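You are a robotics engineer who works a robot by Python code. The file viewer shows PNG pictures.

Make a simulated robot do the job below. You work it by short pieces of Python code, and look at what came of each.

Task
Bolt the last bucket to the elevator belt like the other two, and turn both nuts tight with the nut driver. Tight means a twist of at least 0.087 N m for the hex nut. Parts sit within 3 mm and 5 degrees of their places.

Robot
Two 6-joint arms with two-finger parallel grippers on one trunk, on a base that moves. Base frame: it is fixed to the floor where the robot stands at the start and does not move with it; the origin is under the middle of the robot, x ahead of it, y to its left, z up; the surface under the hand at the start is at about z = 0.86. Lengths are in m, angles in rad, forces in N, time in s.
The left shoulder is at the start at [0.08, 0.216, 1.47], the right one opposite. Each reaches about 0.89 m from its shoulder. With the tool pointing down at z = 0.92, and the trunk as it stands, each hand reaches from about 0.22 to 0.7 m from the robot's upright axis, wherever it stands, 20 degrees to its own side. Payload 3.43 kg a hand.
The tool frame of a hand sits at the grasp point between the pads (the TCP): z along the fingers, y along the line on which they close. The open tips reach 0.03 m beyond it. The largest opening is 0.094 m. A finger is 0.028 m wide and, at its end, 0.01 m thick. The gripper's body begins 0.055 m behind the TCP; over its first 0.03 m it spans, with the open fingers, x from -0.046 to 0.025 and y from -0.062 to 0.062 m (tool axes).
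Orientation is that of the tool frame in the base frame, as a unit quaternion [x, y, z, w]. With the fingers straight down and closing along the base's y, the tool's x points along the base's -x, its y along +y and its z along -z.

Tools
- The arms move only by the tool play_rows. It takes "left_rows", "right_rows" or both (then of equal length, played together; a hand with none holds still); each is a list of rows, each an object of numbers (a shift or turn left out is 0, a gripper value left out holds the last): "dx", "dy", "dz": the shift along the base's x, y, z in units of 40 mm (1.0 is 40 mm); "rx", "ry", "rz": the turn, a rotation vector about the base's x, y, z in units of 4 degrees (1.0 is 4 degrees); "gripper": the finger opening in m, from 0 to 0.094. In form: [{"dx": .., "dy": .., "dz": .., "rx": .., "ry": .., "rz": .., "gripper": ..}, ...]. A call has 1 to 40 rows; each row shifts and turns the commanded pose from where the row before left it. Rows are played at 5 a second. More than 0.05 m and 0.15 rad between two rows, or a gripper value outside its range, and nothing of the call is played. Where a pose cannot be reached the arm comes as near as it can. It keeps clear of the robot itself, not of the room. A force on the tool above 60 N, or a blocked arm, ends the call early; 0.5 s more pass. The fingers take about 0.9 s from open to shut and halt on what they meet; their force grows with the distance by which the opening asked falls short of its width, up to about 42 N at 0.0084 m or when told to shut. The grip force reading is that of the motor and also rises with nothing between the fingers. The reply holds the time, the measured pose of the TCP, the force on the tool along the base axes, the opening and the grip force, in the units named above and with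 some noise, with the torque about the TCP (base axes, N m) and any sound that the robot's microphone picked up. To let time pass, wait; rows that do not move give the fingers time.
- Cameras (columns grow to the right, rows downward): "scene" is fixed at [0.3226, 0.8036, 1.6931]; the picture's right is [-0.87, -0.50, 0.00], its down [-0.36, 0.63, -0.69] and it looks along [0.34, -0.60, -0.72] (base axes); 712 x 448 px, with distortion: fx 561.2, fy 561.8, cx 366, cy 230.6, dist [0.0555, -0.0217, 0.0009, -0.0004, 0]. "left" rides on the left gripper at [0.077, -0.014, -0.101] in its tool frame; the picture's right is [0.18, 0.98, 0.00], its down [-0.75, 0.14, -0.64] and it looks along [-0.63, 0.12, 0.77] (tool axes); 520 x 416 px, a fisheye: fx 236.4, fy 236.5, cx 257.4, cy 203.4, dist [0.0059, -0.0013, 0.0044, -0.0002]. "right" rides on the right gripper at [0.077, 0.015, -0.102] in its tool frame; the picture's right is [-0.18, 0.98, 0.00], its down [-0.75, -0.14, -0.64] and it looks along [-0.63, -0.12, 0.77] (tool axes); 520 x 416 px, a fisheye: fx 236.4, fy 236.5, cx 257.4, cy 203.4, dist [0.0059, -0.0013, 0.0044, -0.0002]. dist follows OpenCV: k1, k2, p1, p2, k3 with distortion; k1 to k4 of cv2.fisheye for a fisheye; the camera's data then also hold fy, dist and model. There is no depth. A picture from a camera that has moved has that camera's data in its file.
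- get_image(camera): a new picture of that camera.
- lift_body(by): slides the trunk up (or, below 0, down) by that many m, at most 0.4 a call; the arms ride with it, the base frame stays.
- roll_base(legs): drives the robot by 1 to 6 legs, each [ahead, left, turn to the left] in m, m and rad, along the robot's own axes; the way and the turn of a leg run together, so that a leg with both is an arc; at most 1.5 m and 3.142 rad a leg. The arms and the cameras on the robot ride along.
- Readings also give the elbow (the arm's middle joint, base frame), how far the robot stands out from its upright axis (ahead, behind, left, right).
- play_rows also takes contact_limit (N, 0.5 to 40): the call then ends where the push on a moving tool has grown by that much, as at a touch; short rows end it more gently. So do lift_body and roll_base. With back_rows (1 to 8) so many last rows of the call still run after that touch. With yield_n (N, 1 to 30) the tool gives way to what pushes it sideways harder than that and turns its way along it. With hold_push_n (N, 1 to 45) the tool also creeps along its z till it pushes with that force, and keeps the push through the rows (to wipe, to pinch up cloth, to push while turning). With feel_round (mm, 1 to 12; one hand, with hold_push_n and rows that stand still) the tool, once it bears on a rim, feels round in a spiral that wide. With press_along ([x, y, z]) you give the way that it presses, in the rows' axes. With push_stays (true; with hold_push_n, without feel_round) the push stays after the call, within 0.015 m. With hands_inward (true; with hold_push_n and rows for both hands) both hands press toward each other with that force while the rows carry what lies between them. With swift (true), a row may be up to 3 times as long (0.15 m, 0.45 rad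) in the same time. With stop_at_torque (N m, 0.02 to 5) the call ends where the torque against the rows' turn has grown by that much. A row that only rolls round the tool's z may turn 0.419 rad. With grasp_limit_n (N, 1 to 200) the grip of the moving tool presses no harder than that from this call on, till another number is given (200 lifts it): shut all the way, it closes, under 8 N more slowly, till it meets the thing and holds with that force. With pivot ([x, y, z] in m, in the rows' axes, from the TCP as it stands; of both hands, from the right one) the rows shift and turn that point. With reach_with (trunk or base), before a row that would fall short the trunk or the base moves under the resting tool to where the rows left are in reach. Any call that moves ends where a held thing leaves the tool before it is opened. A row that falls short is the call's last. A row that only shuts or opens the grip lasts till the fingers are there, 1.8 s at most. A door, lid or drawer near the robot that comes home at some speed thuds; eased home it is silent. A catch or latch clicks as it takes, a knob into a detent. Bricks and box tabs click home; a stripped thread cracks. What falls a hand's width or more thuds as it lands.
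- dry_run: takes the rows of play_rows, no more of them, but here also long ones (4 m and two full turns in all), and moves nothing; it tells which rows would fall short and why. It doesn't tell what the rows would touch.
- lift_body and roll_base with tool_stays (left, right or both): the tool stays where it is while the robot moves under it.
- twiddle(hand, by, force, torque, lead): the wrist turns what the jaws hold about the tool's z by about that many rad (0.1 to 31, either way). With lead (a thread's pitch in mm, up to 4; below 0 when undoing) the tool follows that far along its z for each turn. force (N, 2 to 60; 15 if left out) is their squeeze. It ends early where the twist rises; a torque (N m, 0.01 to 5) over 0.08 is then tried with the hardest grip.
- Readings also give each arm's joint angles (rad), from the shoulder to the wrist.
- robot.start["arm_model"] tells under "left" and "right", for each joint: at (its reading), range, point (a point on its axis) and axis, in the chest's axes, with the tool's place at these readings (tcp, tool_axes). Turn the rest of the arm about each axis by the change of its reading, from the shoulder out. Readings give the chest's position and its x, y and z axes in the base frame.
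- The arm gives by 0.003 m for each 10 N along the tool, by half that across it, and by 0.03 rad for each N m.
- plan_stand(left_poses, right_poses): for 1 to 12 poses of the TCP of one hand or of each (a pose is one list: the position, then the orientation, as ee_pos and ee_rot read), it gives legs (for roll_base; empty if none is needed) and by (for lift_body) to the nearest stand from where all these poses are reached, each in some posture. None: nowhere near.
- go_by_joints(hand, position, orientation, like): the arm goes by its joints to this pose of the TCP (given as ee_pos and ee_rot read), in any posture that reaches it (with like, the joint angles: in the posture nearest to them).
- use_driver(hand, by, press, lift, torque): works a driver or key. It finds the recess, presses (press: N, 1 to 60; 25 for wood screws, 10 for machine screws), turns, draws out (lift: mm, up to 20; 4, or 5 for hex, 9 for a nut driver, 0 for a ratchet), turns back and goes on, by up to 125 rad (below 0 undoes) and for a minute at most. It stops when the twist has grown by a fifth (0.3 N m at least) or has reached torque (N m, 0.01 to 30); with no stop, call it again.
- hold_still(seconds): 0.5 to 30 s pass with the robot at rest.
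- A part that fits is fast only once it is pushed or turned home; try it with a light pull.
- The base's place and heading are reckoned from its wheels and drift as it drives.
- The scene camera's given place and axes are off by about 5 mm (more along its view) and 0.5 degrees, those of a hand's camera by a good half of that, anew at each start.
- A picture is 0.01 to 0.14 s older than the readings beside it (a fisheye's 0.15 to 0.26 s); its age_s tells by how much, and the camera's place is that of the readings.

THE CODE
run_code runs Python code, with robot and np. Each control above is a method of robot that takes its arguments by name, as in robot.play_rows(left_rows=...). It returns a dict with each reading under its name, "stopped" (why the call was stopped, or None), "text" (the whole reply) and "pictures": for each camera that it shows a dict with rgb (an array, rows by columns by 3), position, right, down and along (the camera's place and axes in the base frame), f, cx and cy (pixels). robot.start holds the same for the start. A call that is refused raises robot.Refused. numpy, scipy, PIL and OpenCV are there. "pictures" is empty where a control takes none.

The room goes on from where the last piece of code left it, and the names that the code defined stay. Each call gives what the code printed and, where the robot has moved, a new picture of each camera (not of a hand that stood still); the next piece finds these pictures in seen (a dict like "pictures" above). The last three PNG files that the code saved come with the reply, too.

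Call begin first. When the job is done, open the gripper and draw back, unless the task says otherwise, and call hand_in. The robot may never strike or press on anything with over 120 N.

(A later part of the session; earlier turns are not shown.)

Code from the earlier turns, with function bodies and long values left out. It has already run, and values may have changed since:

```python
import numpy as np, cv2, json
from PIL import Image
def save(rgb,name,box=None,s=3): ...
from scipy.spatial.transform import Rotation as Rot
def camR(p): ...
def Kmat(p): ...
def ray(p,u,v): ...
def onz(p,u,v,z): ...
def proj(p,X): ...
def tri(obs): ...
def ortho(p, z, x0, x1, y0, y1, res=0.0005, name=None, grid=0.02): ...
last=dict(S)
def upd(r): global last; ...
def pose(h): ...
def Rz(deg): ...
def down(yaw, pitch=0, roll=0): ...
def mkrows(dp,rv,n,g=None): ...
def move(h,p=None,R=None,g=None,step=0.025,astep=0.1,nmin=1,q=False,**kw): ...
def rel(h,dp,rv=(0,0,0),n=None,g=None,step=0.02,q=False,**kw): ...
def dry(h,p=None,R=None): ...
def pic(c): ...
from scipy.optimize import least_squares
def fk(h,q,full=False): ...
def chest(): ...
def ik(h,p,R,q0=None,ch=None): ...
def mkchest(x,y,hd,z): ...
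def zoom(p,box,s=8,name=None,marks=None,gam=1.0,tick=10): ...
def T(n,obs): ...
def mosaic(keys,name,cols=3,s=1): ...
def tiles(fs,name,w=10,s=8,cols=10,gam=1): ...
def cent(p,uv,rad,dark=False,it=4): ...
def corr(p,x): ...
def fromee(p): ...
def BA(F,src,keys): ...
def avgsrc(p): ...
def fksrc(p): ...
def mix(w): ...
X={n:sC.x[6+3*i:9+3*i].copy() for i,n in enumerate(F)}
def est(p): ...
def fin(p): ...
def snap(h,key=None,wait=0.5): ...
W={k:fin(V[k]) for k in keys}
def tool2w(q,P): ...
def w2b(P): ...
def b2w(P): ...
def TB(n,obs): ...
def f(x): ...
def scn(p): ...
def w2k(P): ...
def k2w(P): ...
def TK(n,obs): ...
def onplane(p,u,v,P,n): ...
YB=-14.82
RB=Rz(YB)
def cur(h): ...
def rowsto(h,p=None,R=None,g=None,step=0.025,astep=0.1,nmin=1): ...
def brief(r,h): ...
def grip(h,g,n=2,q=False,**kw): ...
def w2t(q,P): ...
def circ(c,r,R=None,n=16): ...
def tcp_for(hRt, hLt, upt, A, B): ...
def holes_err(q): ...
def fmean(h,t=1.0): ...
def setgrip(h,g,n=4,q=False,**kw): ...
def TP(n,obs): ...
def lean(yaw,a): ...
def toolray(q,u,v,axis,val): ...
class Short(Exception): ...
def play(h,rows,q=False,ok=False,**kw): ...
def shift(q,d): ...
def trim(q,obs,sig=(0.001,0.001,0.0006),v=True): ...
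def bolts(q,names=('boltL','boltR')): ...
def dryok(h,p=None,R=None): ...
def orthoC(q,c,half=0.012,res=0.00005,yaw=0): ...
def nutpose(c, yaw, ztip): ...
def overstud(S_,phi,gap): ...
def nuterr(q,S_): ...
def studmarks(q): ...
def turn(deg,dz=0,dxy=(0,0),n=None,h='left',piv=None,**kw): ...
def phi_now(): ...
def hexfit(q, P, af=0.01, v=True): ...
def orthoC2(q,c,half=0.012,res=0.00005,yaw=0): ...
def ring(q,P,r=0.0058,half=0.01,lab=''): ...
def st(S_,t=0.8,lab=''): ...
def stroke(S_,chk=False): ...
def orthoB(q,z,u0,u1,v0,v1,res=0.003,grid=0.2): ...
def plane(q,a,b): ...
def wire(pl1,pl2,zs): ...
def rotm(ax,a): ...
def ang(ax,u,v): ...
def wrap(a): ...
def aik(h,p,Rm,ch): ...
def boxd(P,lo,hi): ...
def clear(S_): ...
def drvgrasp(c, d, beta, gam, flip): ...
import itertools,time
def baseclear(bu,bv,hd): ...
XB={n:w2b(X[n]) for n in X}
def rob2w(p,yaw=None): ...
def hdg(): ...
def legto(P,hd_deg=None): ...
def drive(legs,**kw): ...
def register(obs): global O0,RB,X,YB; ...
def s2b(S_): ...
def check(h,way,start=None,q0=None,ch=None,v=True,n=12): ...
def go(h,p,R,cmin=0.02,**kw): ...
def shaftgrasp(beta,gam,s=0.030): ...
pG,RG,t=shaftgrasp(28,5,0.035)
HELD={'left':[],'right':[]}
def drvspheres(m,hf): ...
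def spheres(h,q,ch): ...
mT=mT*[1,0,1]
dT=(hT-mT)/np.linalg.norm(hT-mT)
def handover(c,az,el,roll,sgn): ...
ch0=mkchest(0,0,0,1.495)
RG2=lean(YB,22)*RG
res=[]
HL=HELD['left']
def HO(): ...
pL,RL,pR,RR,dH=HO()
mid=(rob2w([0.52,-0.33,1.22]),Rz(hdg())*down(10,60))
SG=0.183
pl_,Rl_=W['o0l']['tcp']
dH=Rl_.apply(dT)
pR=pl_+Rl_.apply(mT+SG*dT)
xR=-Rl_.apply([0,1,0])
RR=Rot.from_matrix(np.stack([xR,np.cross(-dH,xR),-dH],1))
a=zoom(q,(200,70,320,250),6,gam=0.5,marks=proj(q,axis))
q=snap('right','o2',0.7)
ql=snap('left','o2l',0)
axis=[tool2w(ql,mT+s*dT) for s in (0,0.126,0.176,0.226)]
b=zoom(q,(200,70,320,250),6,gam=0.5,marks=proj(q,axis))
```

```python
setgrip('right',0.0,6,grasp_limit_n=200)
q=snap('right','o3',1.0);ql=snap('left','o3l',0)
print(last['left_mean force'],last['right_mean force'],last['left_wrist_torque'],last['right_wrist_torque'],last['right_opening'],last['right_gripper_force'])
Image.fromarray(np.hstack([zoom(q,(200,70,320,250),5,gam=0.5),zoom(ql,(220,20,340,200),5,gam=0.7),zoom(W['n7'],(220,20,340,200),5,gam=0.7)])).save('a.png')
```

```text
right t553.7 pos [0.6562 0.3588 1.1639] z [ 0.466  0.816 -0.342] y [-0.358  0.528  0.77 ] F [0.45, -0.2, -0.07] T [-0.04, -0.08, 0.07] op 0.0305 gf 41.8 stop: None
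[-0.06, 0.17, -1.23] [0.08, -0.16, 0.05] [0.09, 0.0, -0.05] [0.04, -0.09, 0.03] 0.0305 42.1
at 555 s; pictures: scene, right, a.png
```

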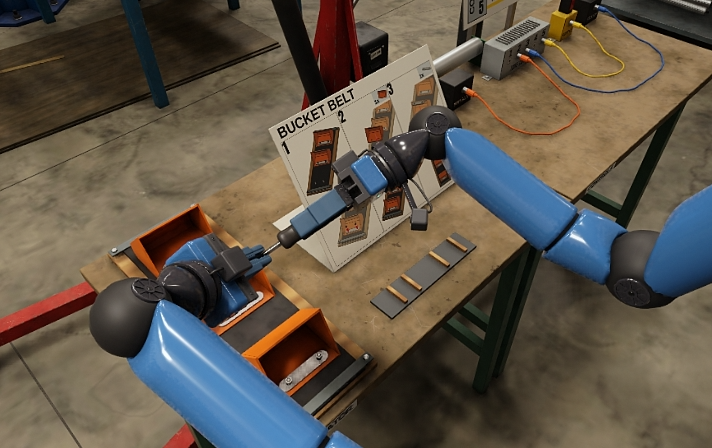

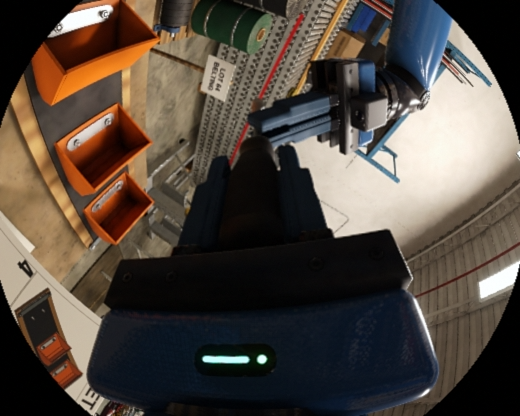

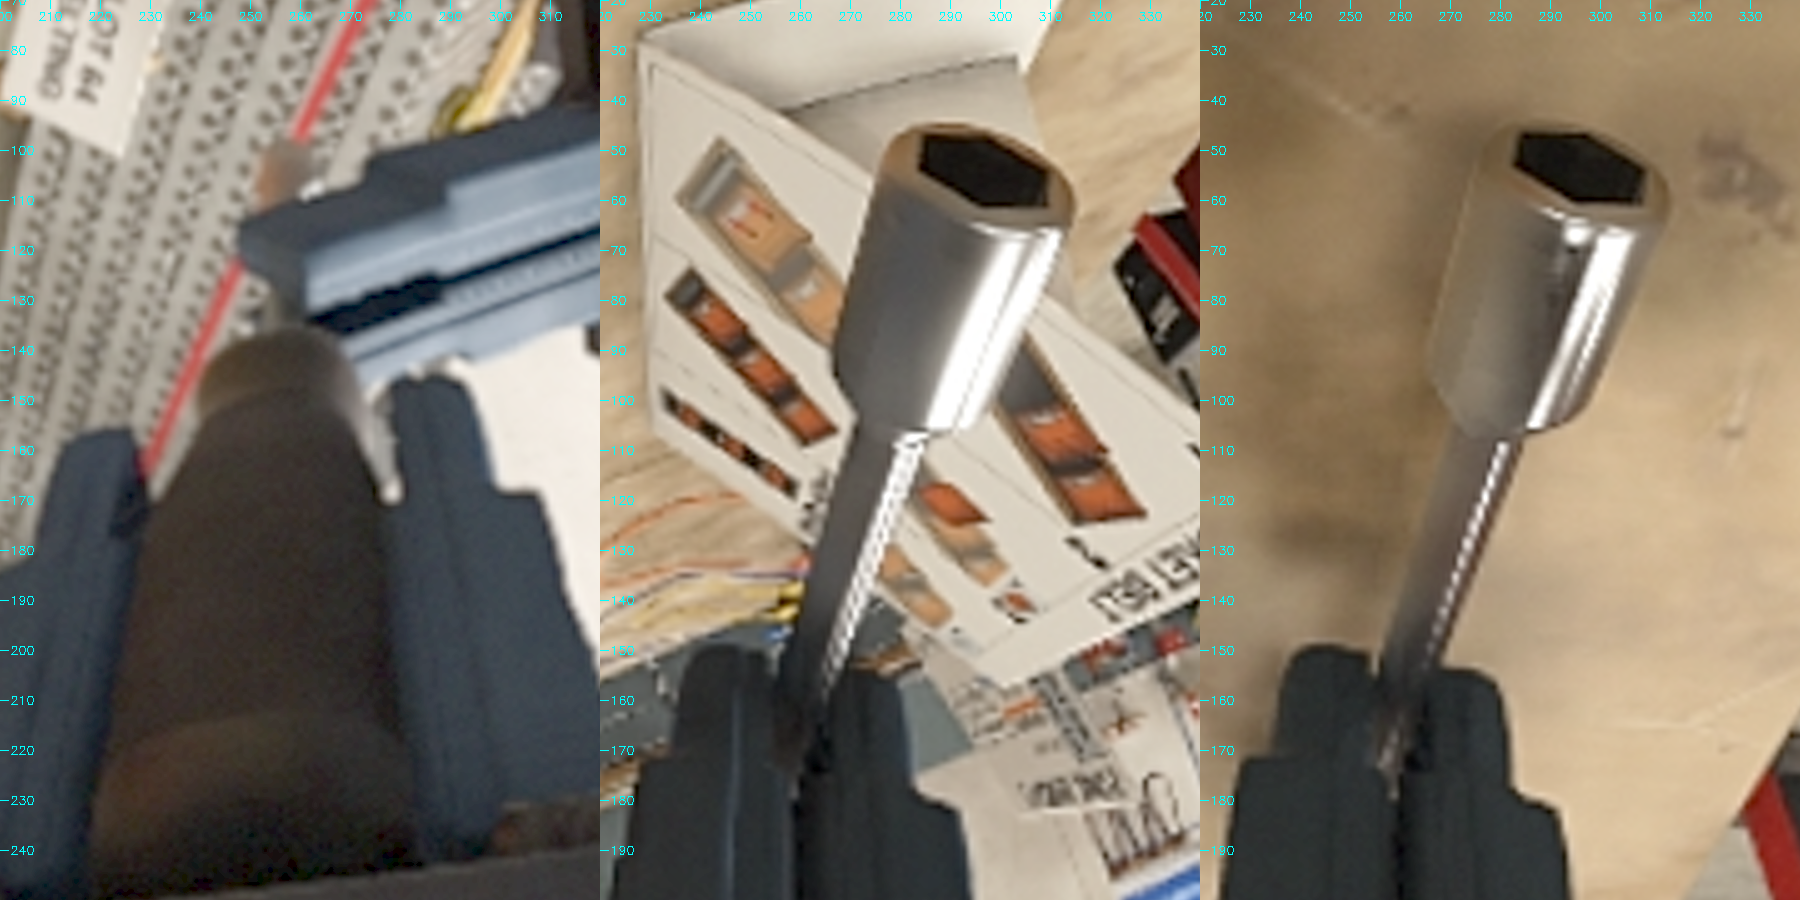

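```python
setgrip('left',0.04,4)
HELD['left']=[];HELD['right']=drvspheres(np.array([0,0,0.182]),np.array([0,0,0.056]))
p_,R_=cur('left')
rel('left',R_.apply([0,0,-0.035]),n=5,contact_limit=5)
print(fmean('right'))
obsS=[]
def both(key,wait=0.7):
    ql=snap('left',key+'l',wait);qr=snap('right',key+'r',0);return ql,qr
ql,qr=both('p0')
ims=[zoom(ql,proj(ql,tool2w(qr,[0,0,0.182])).round().repeat(1)[[0,1,0,1]]+[-30,-22,30,38],8,gam=0.7,marks=proj(ql,tool2w(qr,[[0,0,0.182],[0,0,0.157]])))]
for i,a in enumerate([90,90,-270]):
    p_,R_=cur('right');rel('right',[0,0,0],R_.apply([0,0,np.radians(a)]),n=int(abs(a)/8),q=True)
    ql,qr=both('p%d'%(i+1));print(last['right_joint angles'])
    ims.append(zoom(ql,proj(ql,tool2w(qr,[0,0,0.182])).round()[[0,1,0,1]]+[-30,-22,30,38],8,gam=0.7,marks=proj(ql,tool2w(qr,[[0,0,0.182],[0,0,0.157]]))))
mosaic(ims,'a.png',2)
```

```text
left t556.3 pos [0.6946 0.4564 1.1489] z [ 0.097 -0.848 -0.522] y [ 0.809 -0.238  0.537] F [0.27, 0.1, -0.53] T [0.01, 0.01, -0.01] op 0.0401 gf 0.1 stop: None
left t558.1 pos [0.6909 0.4879 1.1658] z [ 0.098 -0.847 -0.522] y [ 0.81  -0.237  0.537] F [0.1, -0.1, -0.8] T [0.01, -0.02, 0.01] op 0.0401 gf 0.2 stop: None
[0.02 0.13 0.02]
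[-0.063, 0.311, 0.0, 1.618, 1.082, -1.342, 1.452]
[-0.063, 0.309, 0.0, 1.614, 1.082, -1.342, 3.007]
[-0.063, 0.314, 0.0, 1.618, 1.077, -1.353, -1.686]
at 574 s; pictures: scene, right, left, a.png
```

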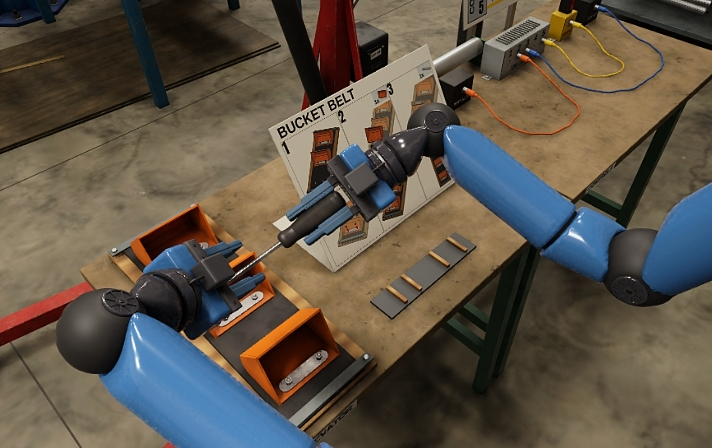

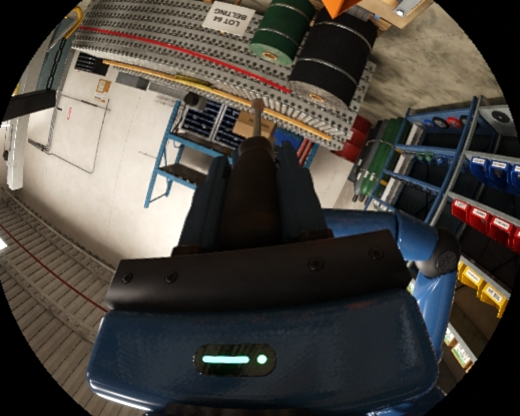

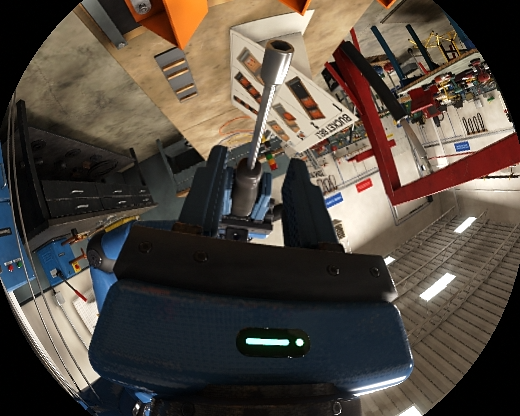

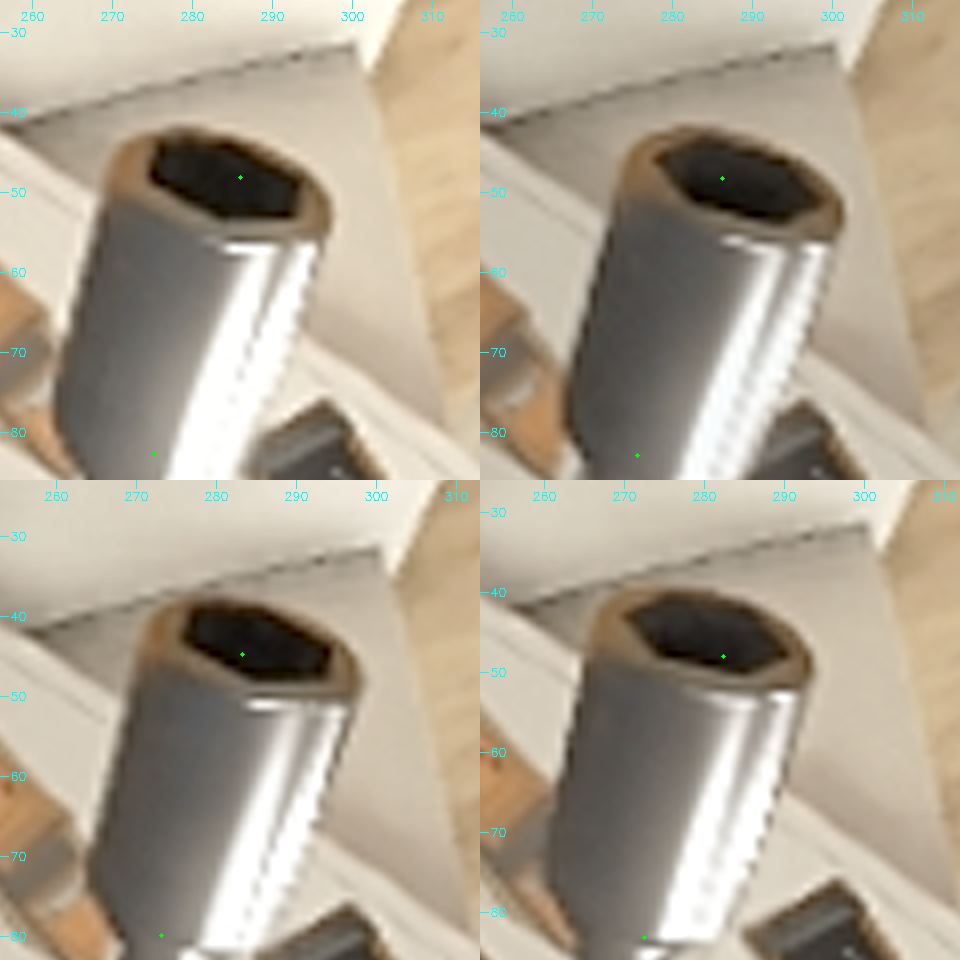

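```python
ob=[('p0',(284,48.4)),('p1',(288,48.7)),('p2',(285,43.4)),('p3',(280.2,45.3))]
def f(x): return np.r_[np.ravel([proj(W[k+'l'],tool2w(W[k+'r'],[x[0],x[1],0.182])+x[2:5])-uv for k,uv in ob])/1.0,x[2:5]/0.001]
s=least_squares(f,np.zeros(5),x_scale=0.001);print(s.x*1000,s.fun.round(1))
TIP=np.array([s.x[0],s.x[1],0.182])
p_,R_=cur('right');rel('right',[0,0,0],R_.apply([0,0,np.radians(90)]),n=11,q=True)
p_,R_=cur('left');rel('left',R_.apply([0,0,-0.05]),n=4)
go('left',b2w([-0.04,0.20,1.10]),down(YB-50,35),g=0.094)
go('left',b2w([-0.04,0.10,0.99]),down(YB-25,18))
q=snap('left','q0',1.0)
zoom(q,(60,0,400,230),4,'a.png',marks=proj(q,[X[n] for n in ['boltR','boltL','studR','studL','stud2R','stud2L']]),gam=0.8)
```

```text
[ 0.9973  1.1083  0.076   0.2003 -0.3709] [-0.1 -0.5  0.2  0.1  0.   0.  -0.1  0.6  0.1  0.2 -0.4]
left t578.1 pos [0.6866 0.5307 1.1934] z [ 0.098 -0.847 -0.522] y [ 0.81  -0.237  0.537] F [0.7, -0.2, 0.4] T [0.03, -0.04, 0.02] op 0.0401 gf 0.2 stop: None
  margin 0.18 jump 0.06 clear board/buckets/bench [0.416 0.221 0.278] q [ 0.38  0.27  0.    1.78  0.61 -1.83 -1.1 ]
left t580.6 pos [0.6526 0.6454 1.0987] z [ 0.248 -0.518 -0.818] y [ 0.9    0.436 -0.003] F [0.0, 0.8, -0.1] T [0.0, 0.0, 0.03] op 0.094 gf 0.1 stop: None
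  margin 0.21 jump 0.06 clear board/buckets/bench [0.342 0.076 0.171] q [-0.02  0.15  0.    1.68  0.15 -1.55 -0.48]
left t582.4 pos [0.6294 0.5488 0.9909] z [ 0.239 -0.19  -0.952] y [0.631 0.776 0.004] F [0.3, 0.6, -0.4] T [-0.06, -0.01, 0.03] op 0.094 gf 0.1 stop: None
at 583 s; pictures: scene, right, left, a.png
```

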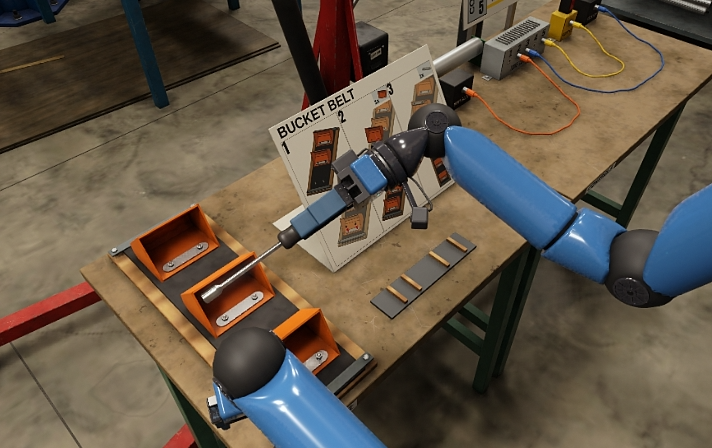

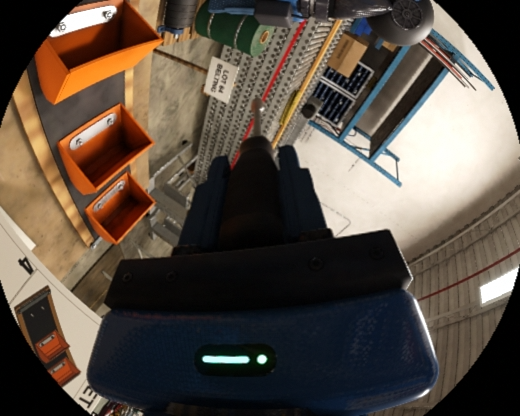

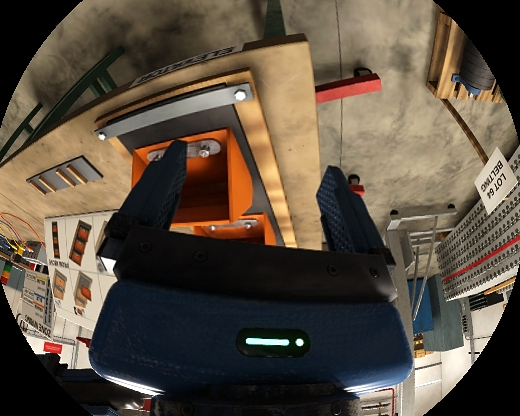

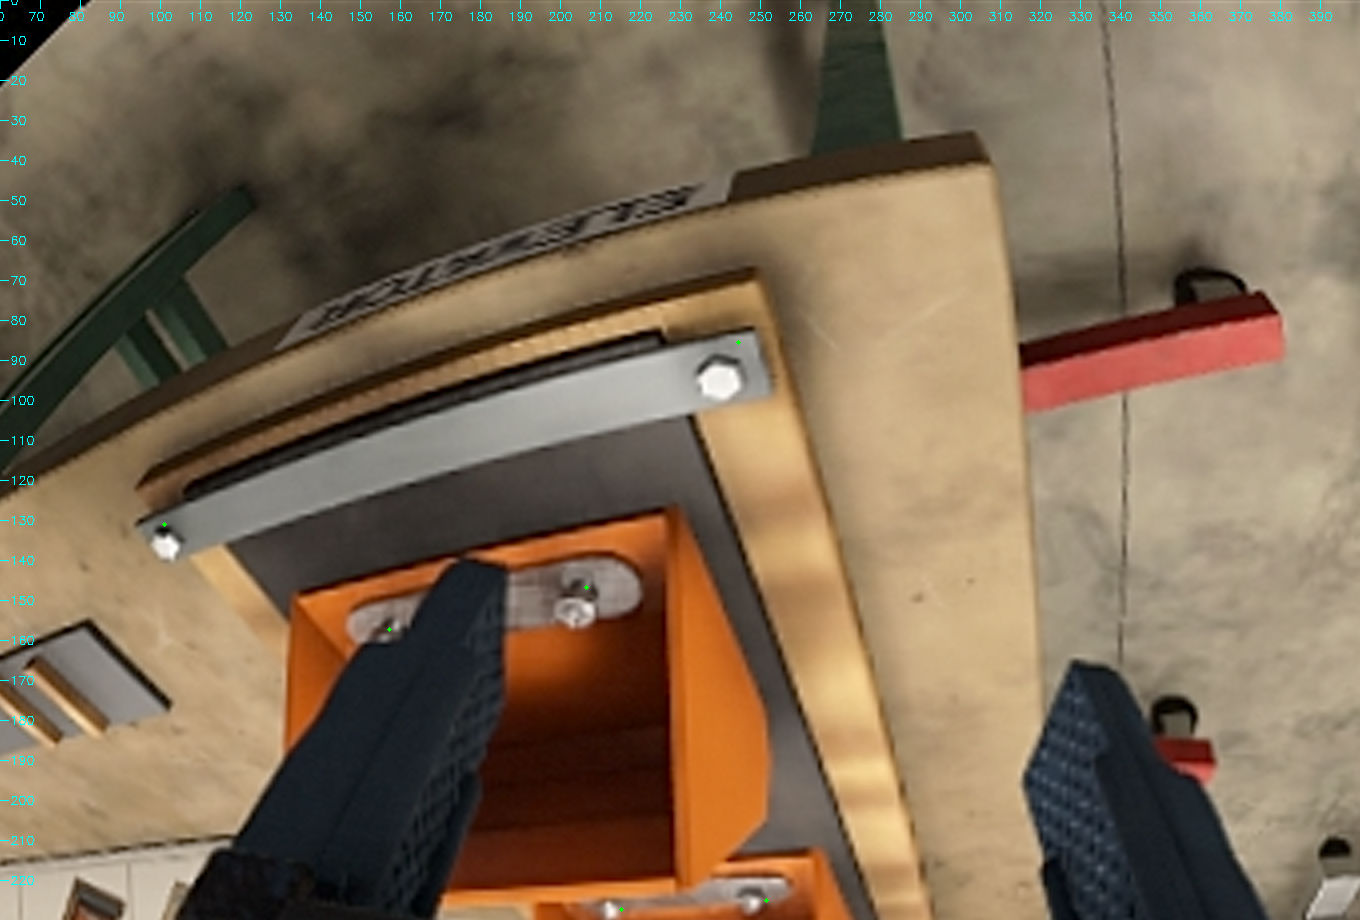

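```python
register([(q,XB['boltR'],np.array(cent(q,(101.5,136),4.5))),(q,XB['boltL'],np.array(cent(q,(240,95),6.5)))])
go('left',b2w([-0.04,0.0,0.97]),down(YB,25))
q1=snap('left','q1',1.0)
go('left',b2w([-0.045,0.02,0.955]),down(YB+25,30))
q2=snap('left','q2',1.0)
ob=[];fs=[]
for k in ['q0','q1','q2']:
    for n in ['boltR','boltL']:
        uv=proj(W[k],X[n]);d=np.linalg.norm(X[n]-W[k]['position'])
        if uv[1]>10: c=np.array(cent(W[k],uv,0.0056/d*236));ob.append((W[k],XB[n],c));fs.append((n,k,c))
register(ob)
tiles(fs+[(n,k,proj(W[k],X[n])) for k in ['q1','q2'] for n in ['studR','studL']],'a.png',cols=6,w=12,s=9)
```

```text
shift mm [ 6.3149 -9.0729] deg -0.3856637011061368 res [-0.3  0.2  0.2 -0.1]
base [-0.5708 -0.1145] hd 4.8
  margin 0.48 jump 0.07 clear board/buckets/bench [0.265 0.054 0.149] q [-0.35  0.12  0.    1.62 -0.12 -1.32  0.27]
left t585.0 pos [0.6099 0.4445 0.97  ] z [ 0.408 -0.11  -0.906] y [ 0.256  0.967 -0.002] F [0.5, 0.1, -0.3] T [-0.03, -0.01, -0.01] op 0.094 gf 0.0 stop: None
  margin 0.69 jump 0.05 clear board/buckets/bench [0.258 0.036 0.131] q [-0.42  0.11  0.    1.56 -0.37 -1.3   0.8 ]
left t587.4 pos [0.6101 0.4639 0.9547] z [ 0.497  0.094 -0.862] y [-0.181  0.983  0.002] F [-0.3, -0.2, 0.6] T [0.0, -0.02, 0.01] op 0.094 gf 0.1 stop: None
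shift mm [-0.8979 -0.015 ] deg -0.12810237957722403 res [-0.8 -0.4 -0.2 -0.6  0.4  0.5 -0.6  0.1  0.7  0.2 -0.5 -0.5]
base [-0.5697 -0.1155] hd 4.9
at 588 s; pictures: scene, left, a.png
```

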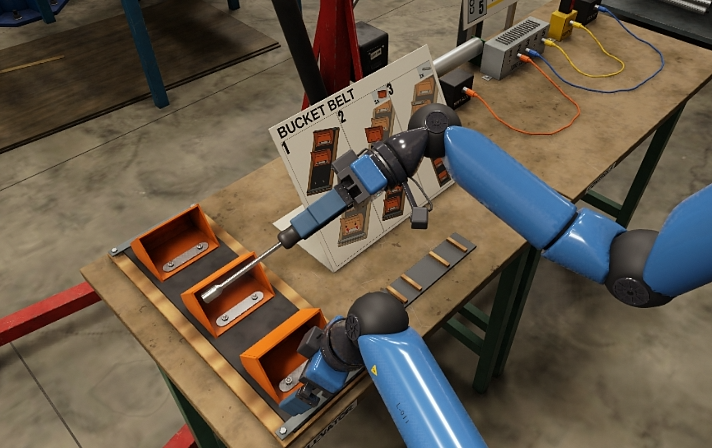

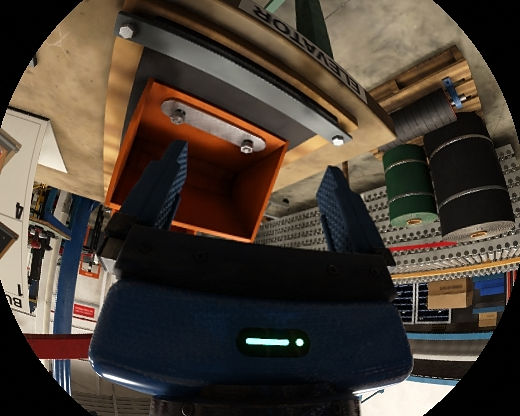

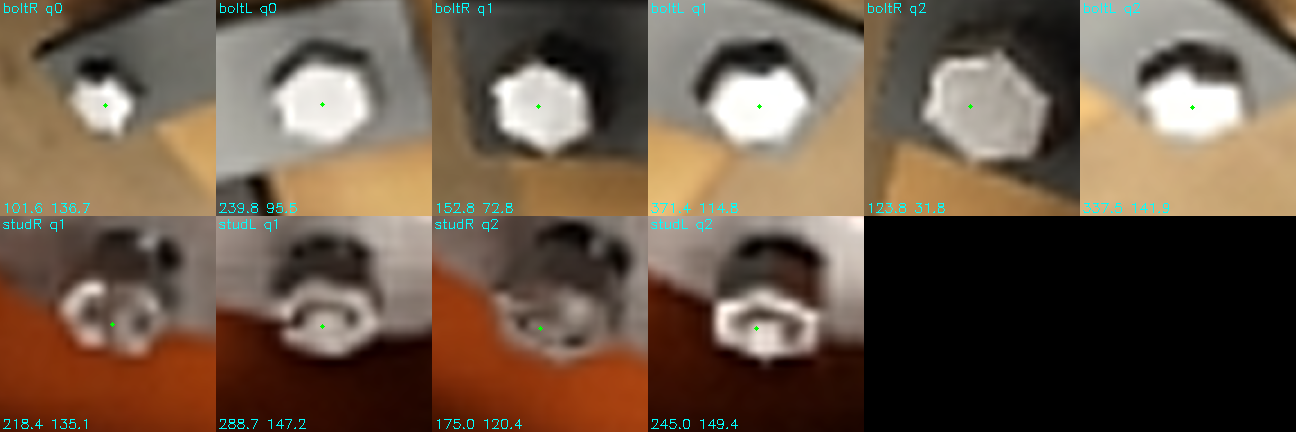

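```python
ob[4]=(W['q2'],XB['boltR'],np.array([125.6,32.0]));register(ob)
go('left',b2w([-0.09,0.08,0.99]),down(YB-10,35))
OBS=(b2w([-0.09,0.11,0.95]),down(YB-42,42))
go('left',*OBS)
def sweepclear(S_):
    A=s2b(spheres('left',last['left_joint angles'],chest()));c=w2b(S_)
    r=np.hypot(A[:,0]-c[0],A[:,1]-c[1])
    return min(boxd(np.stack([r,A[:,2]],1),[0,z0],[R_,z1]).__sub__(A[:,3]).min() for R_,z0,z1 in [(0.125,1.14,1.32),(0.08,1.10,1.2),(0.04,1.0,1.12)])
print('sweep clearance',sweepclear(X['studR']),sweepclear(X['studL']))
def overnut(S_,h,yaw=33): R=down(YB+yaw);return S_+[0,0,h]-R.apply(TIP),R
pa,Ra=b2w([-0.05,-0.12,1.15]),down(YB+50,35)
pb,Rb=b2w([-0.035,-0.04,1.125]),down(YB+35,12)
pc,Rc=overnut(X['studR'],0.012)
check('right',[(pa,Ra),(pb,Rb),(pc,Rc),overnut(X['studR'],-0.01),overnut(X['studL'],0.015),overnut(X['studL'],-0.01)])
print(last['chest position'],last['trunk travel left (down, up)'])
```

```text
shift mm [0.0494 0.3285] deg -0.07507518448725772 res [-0.7 -0.5  0.2 -0.6  0.9  0.4 -0.2  0.3 -0.5 -0.  -0.3 -0.3]
base [-0.5695 -0.1166] hd 5.0
  margin 0.65 jump 0.09 clear board/buckets/bench [0.266 0.041 0.133] q [-0.1  -0.14  0.    1.91  0.1  -1.17 -0.18]
left t590.2 pos [0.5818 0.5344 0.9904] z [ 0.52  -0.235 -0.821] y [0.417 0.909 0.004] F [0.2, -0.5, -0.2] T [0.01, 0.0, 0.0] op 0.094 gf 0.0 stop: None
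  margin 0.66 jump 0.08 clear board/buckets/bench [0.371 0.101 0.12 ] q [ 0.21 -0.06  0.    1.66  0.65 -1.24 -1.13]
left t591.8 pos [0.5906 0.5638 0.9499] z [ 0.363 -0.567 -0.74 ] y [ 0.839  0.544 -0.005] F [-0.4, 0.0, -0.8] T [0.03, 0.03, 0.01] op 0.094 gf 0.0 stop: None
sweep clearance 0.11059113242253663 0.07489696267489476
  margin 0.29 jump 0.07 clear board/buckets/bench [0.209 0.033 0.139] q [-0.23  0.17  0.    2.09  0.31 -1.72 -0.42]
  margin 0.07 jump 0.05 clear board/buckets/bench [ 0.216 -0.009  0.086] q [-0.49  0.46  0.    1.68  0.01 -1.93 -0.03]
  margin 0.07 jump 0.04 clear board/buckets/bench [ 0.199 -0.009  0.045] q [-0.47  0.64  0.    1.26 -0.   -1.9  -0.02]
  margin 0.11 jump 0.01 clear board/buckets/bench [ 0.195 -0.009  0.023] q [-0.47  0.62  0.    1.22 -0.   -1.84 -0.02]
  margin 0.17 jump 0.02 clear board/buckets/bench [ 0.199 -0.009  0.025] q [-0.56  0.76  0.    1.05 -0.   -1.81  0.07]
  margin 0.20 jump 0.01 clear board/buckets/bench [ 0.246 -0.009  0.024] q [-0.56  0.75  0.    0.99 -0.   -1.74  0.07]
[0.0662, 0.466, 1.4939] [-0.825, 0.015]
at 592 s; pictures: scene, left
```

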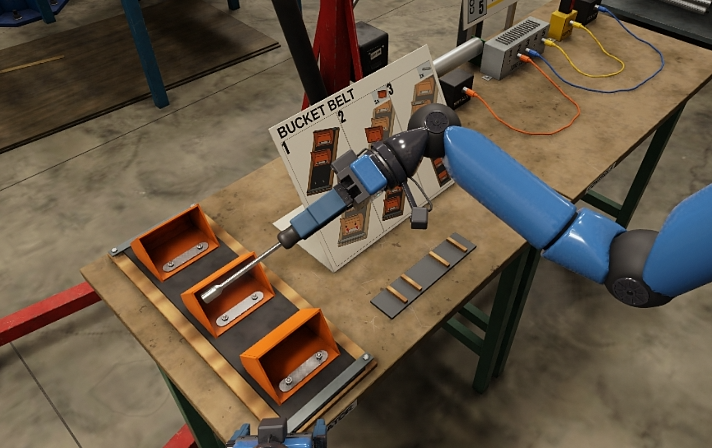

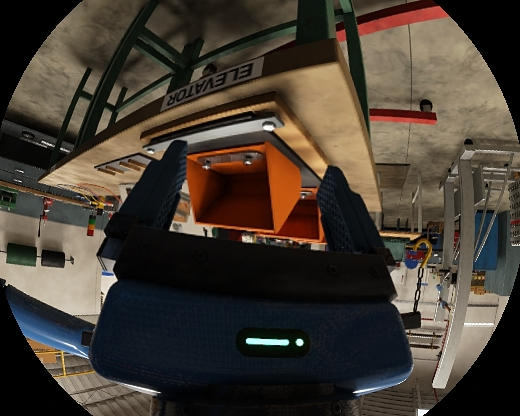

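```python
r=upd(robot.lift_body(by=0.012,tool_stays='left'));brief(r,'left');print(last['chest position'])
def bytip(tb,R): return b2w(tb)-R.apply(TIP),R
way=[bytip([-0.06,-0.04,1.03],down(YB+55,45)),bytip([-0.06,-0.04,0.975],down(YB+40,22)),bytip([-0.025,-0.033,0.93],down(YB+33,8)),overnut(X['studR'],0.012)]
def trace(way):
    p0,R0=cur('right');A=spheres('left',last['left_joint angles'],chest())
    for p1,R1 in way:
        rv=(R1*R0.inv()).as_rotvec();out=[];dm=9
        for t in np.linspace(0,1,6)[1:]:
            p=p0+(p1-p0)*t;R=Rot.from_rotvec(rv*t)*R0;out.append(w2b(p+R.apply(TIP)).round(3))
            s=aik('right',p,R.as_matrix(),chest());qq=[a for a in s if a[0][5]<0][0][0];B=spheres('right',qq,chest())
            dm=min(dm,(np.linalg.norm(A[:,None,:3]-B[None,:,:3],axis=2)-A[:,None,3]-B[None,:,3]).min())
        print(np.array(out).tolist(),'arm gap %.3f'%dm);p0,R0=p1,R1
trace(way);check('right',way)
```

```text
left t592.8 pos [0.5899 0.564  0.9488] z [ 0.364 -0.564 -0.741] y [ 0.837  0.547 -0.006] F [0.3, 0.0, 0.1] T [-0.01, -0.02, 0.0] op 0.094 gf 0.0 stop: None
[0.066, 0.4658, 1.5048]
[[0.039, 0.07, 1.09], [0.011, 0.045, 1.072], [-0.014, 0.018, 1.055], [-0.038, -0.011, 1.041], [-0.06, -0.04, 1.03]] arm gap 0.126
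[[-0.058, -0.039, 1.017], [-0.057, -0.039, 1.005], [-0.057, -0.039, 0.994], [-0.058, -0.04, 0.984], [-0.06, -0.04, 0.975]] arm gap 0.134
[[-0.053, -0.039, 0.965], [-0.045, -0.037, 0.956], [-0.038, -0.036, 0.947], [-0.032, -0.035, 0.938], [-0.025, -0.033, 0.93]] arm gap 0.140
[[-0.02, -0.033, 0.925], [-0.015, -0.033, 0.92], [-0.01, -0.032, 0.915], [-0.005, -0.032, 0.911], [0.0, -0.032, 0.906]] arm gap 0.146
  margin 0.21 jump 0.07 clear board/buckets/bench [0.22  0.072 0.167] q [-0.15 -0.13  0.    2.35  0.49 -1.58 -0.55]
  margin 0.10 jump 0.05 clear board/buckets/bench [0.26  0.035 0.114] q [-0.48  0.16  0.    2.12  0.05 -1.91 -0.11]
  margin 0.07 jump 0.05 clear board/buckets/bench [ 0.222 -0.005  0.069] q [-0.49  0.44  0.    1.64 -0.   -1.94  0.  ]
  margin 0.07 jump 0.04 clear board/buckets/bench [ 0.199 -0.009  0.045] q [-0.47  0.63  0.    1.24 -0.   -1.87 -0.02]
at 593 s; pictures: scene, right
```

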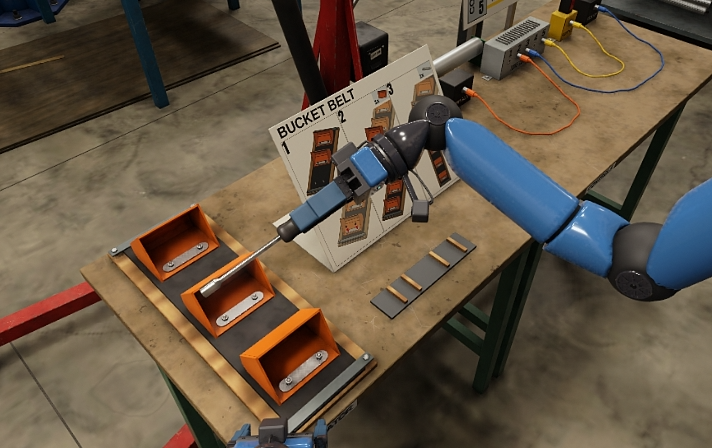

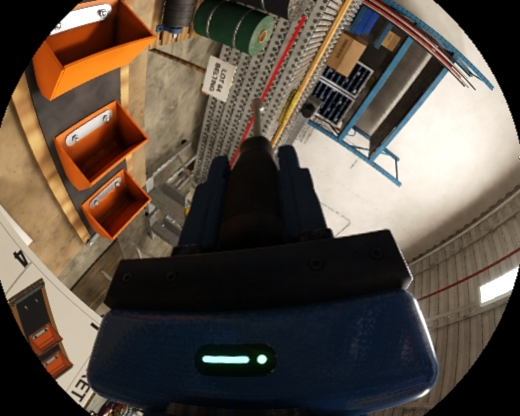

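```python
go('right',*way[0]);go('right',*way[1])
go('right',*way[2],cmin=-1,step=0.012,astep=0.05)
go('right',*way[3],cmin=-1,step=0.008,astep=0.03,contact_limit=4)
ql,qr=both('s0',1.0)
def tipview(ql,qr,S_,name='a.png'):
    tip=tool2w(qr,TIP);print('tip - stud (mm)',RB.inv().apply(tip-S_)*1000,'tilt',np.degrees(RB.inv().apply(qr['tcp'][1].apply([0,0,1]))[:2]).round(2),'q',last['right_joint angles'])
    ims=[]
    for q in (ql,qr):
        c=proj(q,S_).round();ims.append(zoom(q,c[[0,1,0,1]]+[-28,-20,28,44],12,gam=0.6,marks=proj(q,[S_,S_-[0,0,0.0095],tip,tool2w(qr,TIP-[0,0,0.025])])))
    Image.fromarray(np.hstack(ims)).save(name)
tipview(ql,qr,X['studR'])
```

```text
margin 0.21 jump 0.07 clear board/buckets/bench [0.22  0.072 0.167] q [-0.15 -0.13  0.    2.35  0.49 -1.58 -0.55]
right t595.3 pos [0.4818 0.3274 1.1612] z [ 0.54   0.461 -0.704] y [-0.647  0.762  0.004] F [-0.5, -0.5, -0.3] T [-0.03, 0.03, 0.02] op 0.0302 gf 41.4 stop: None
  margin 0.10 jump 0.05 clear board/buckets/bench [0.26  0.035 0.114] q [-0.48  0.16  0.    2.12  0.05 -1.9  -0.1 ]
right t597.4 pos [0.5226 0.3815 1.1426] z [ 0.338  0.156 -0.928] y [-0.426  0.905 -0.003] F [0.5, -0.1, -0.9] T [-0.03, 0.02, 0.02] op 0.0302 gf 42.1 stop: None
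  margin 0.07 jump 0.05 clear board/buckets/bench [ 0.222 -0.005  0.069] q [-0.49  0.43  0.    1.64  0.   -1.94 -0.  ]
right t599.4 pos [0.5919 0.4011 1.1103] z [ 0.133  0.041 -0.99 ] y [-0.312  0.95  -0.003] F [0.0, 0.2, -1.2] T [-0.02, 0.01, 0.0] op 0.0302 gf 42.3 stop: None
  margin 0.07 jump 0.04 clear board/buckets/bench [ 0.199 -0.009  0.045] q [-0.46  0.63  0.    1.24 -0.   -1.87 -0.02]
right t602.1 pos [0.6415 0.403  1.089 ] z [-0.     0.005 -1.   ] y [-0.312  0.95   0.005] F [-0.3, 0.5, -0.1] T [-0.02, 0.02, 0.03] op 0.0302 gf 42.3 stop: None
tip - stud (mm) [-0.4346  0.8222 12.7217] tilt [-0.09  0.31] q [-0.463, 0.628, 0.0, 1.25, 0.005, -1.876, -0.023]
at 603 s; pictures: scene, right, a.png
```

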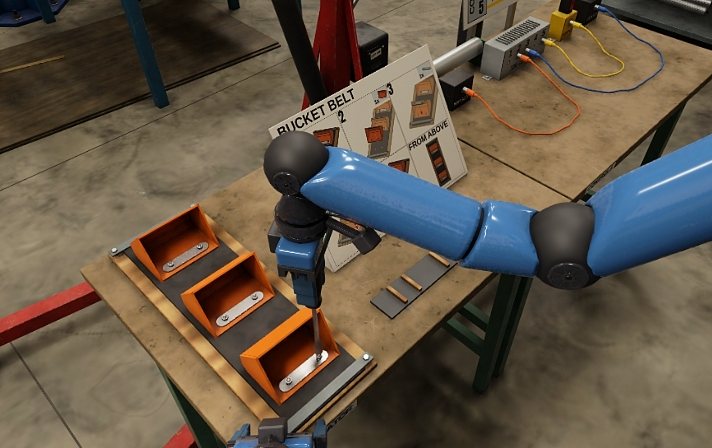

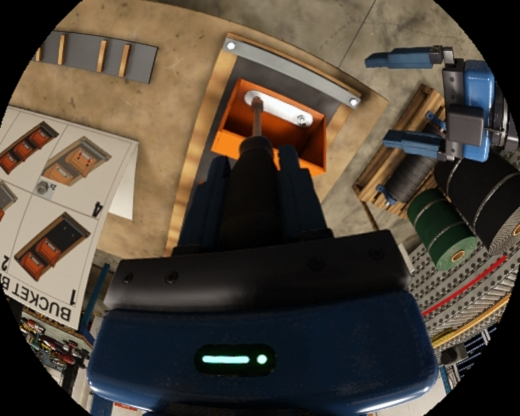

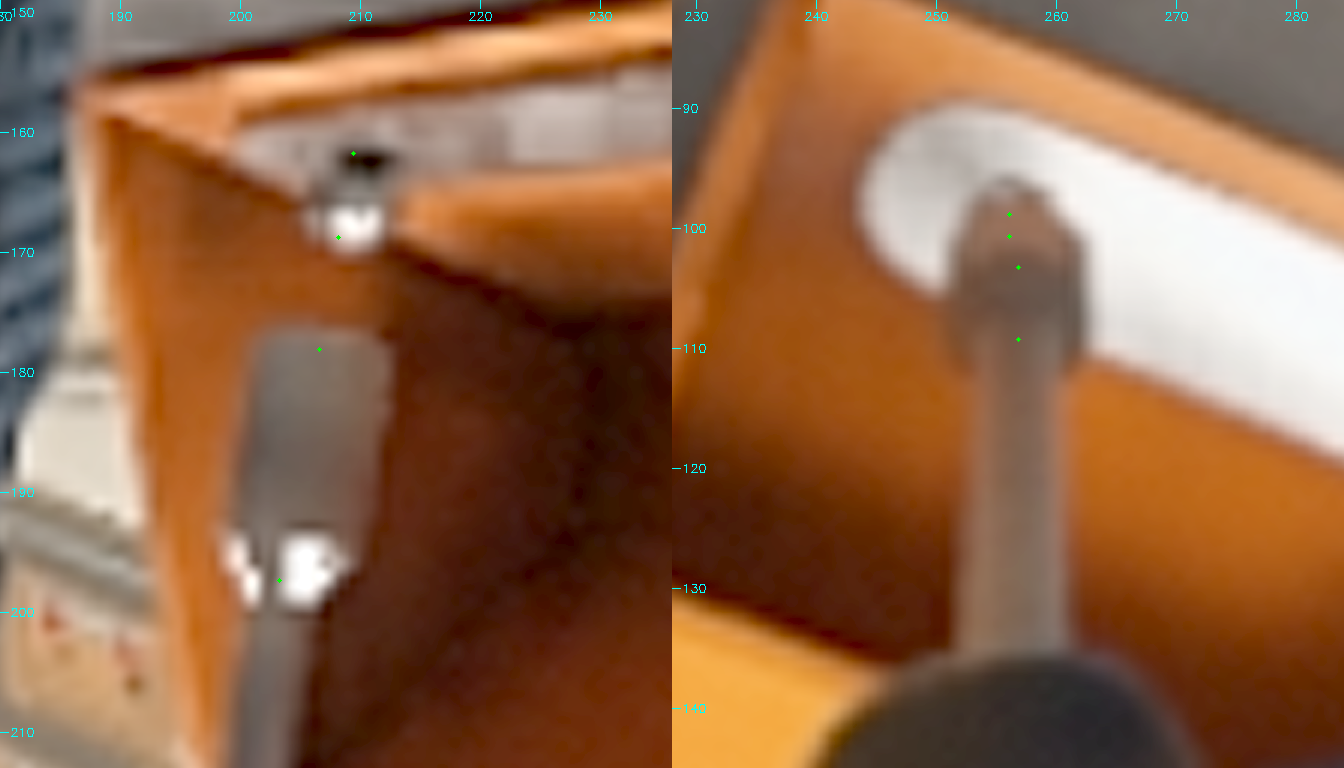

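```python
rel('right',RB.apply([0.0012,-0.0004,-0.008]),n=4,contact_limit=4)
ql,qr=both('s1',0.8);tipview(ql,qr,X['studR'])
r=upd(robot.use_driver(hand='right',by=40,press=10,lift=9,torque=0.2));print(r['text'])
ql,qr=both('s2',0.8);tipview(ql,qr,X['studR'],'b.png')
```

```text
right t604.3 pos [0.643  0.4017 1.081 ] z [-0.001  0.005 -1.   ] y [-0.311  0.95   0.005] F [0.6, -0.4, -1.7] T [0.0, 0.03, 0.01] op 0.0302 gf 41.8 stop: None
tip - stud (mm) [1.6811 0.5122 4.744 ] tilt [-0.09  0.32] q [-0.461, 0.627, 0.0, 1.225, 0.005, -1.85, -0.024]
time: 667.6
left_ee_pos: [0.5899, 0.5647, 0.9487]
left_ee_rot: [0.443, 0.821, -0.174, 0.315]
left_wrist_force: [0.9, 0.2, -0.5]
left_mean force: [-0.04, 0.03, -0.06]
left_wrist_torque: [-0.01, -0.02, -0.01]
left_opening: 0.094
left_gripper_force: 0.0
left_joint angles: [0.213, -0.052, 0.0, 1.614, 0.665, -1.216, -1.159]
left_elbow: [0.2001, 0.6657, 1.1422]
right_ee_pos: [0.6341, 0.3956, 1.0762]
right_ee_rot: [-0.218, 0.976, 0.007, 0.025]
right_wrist_force: [0.1, 0.6, -1.6]
right_mean force: [-0.1, -0.15, 2.44]
right_wrist_torque: [0.1, 0.04, -0.04]
right_opening: 0.0302
right_gripper_force: 41.8
right_joint angles: [-0.452, 0.564, 0.0, 1.323, 0.012, -1.834, -0.157]
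right_elbow: [0.3266, 0.3044, 1.2182]
trunk travel left (down, up): [-0.837, 0.003]
robot x, y, heading: [0.0681, 0.4671, -0.171]
stands out: [0.619, 0.411, 0.352, 0.37]
chest position: [0.0661, 0.4669, 1.5049]
chest axes: [[0.9856, -0.1693, -0.0003], [0.1693, 0.9856, -0.0001], [0.0003, 0.0001, 1.0]]
turned: 0.0
stopped: the bit has found no recess
tip - stud (mm) [ 1.9178 -2.4707  0.713 ] tilt [2.15 2.06] q [-0.452, 0.564, 0.0, 1.323, 0.012, -1.836, -0.157]
at 668 s; pictures: scene, right, a.png, b.png
```

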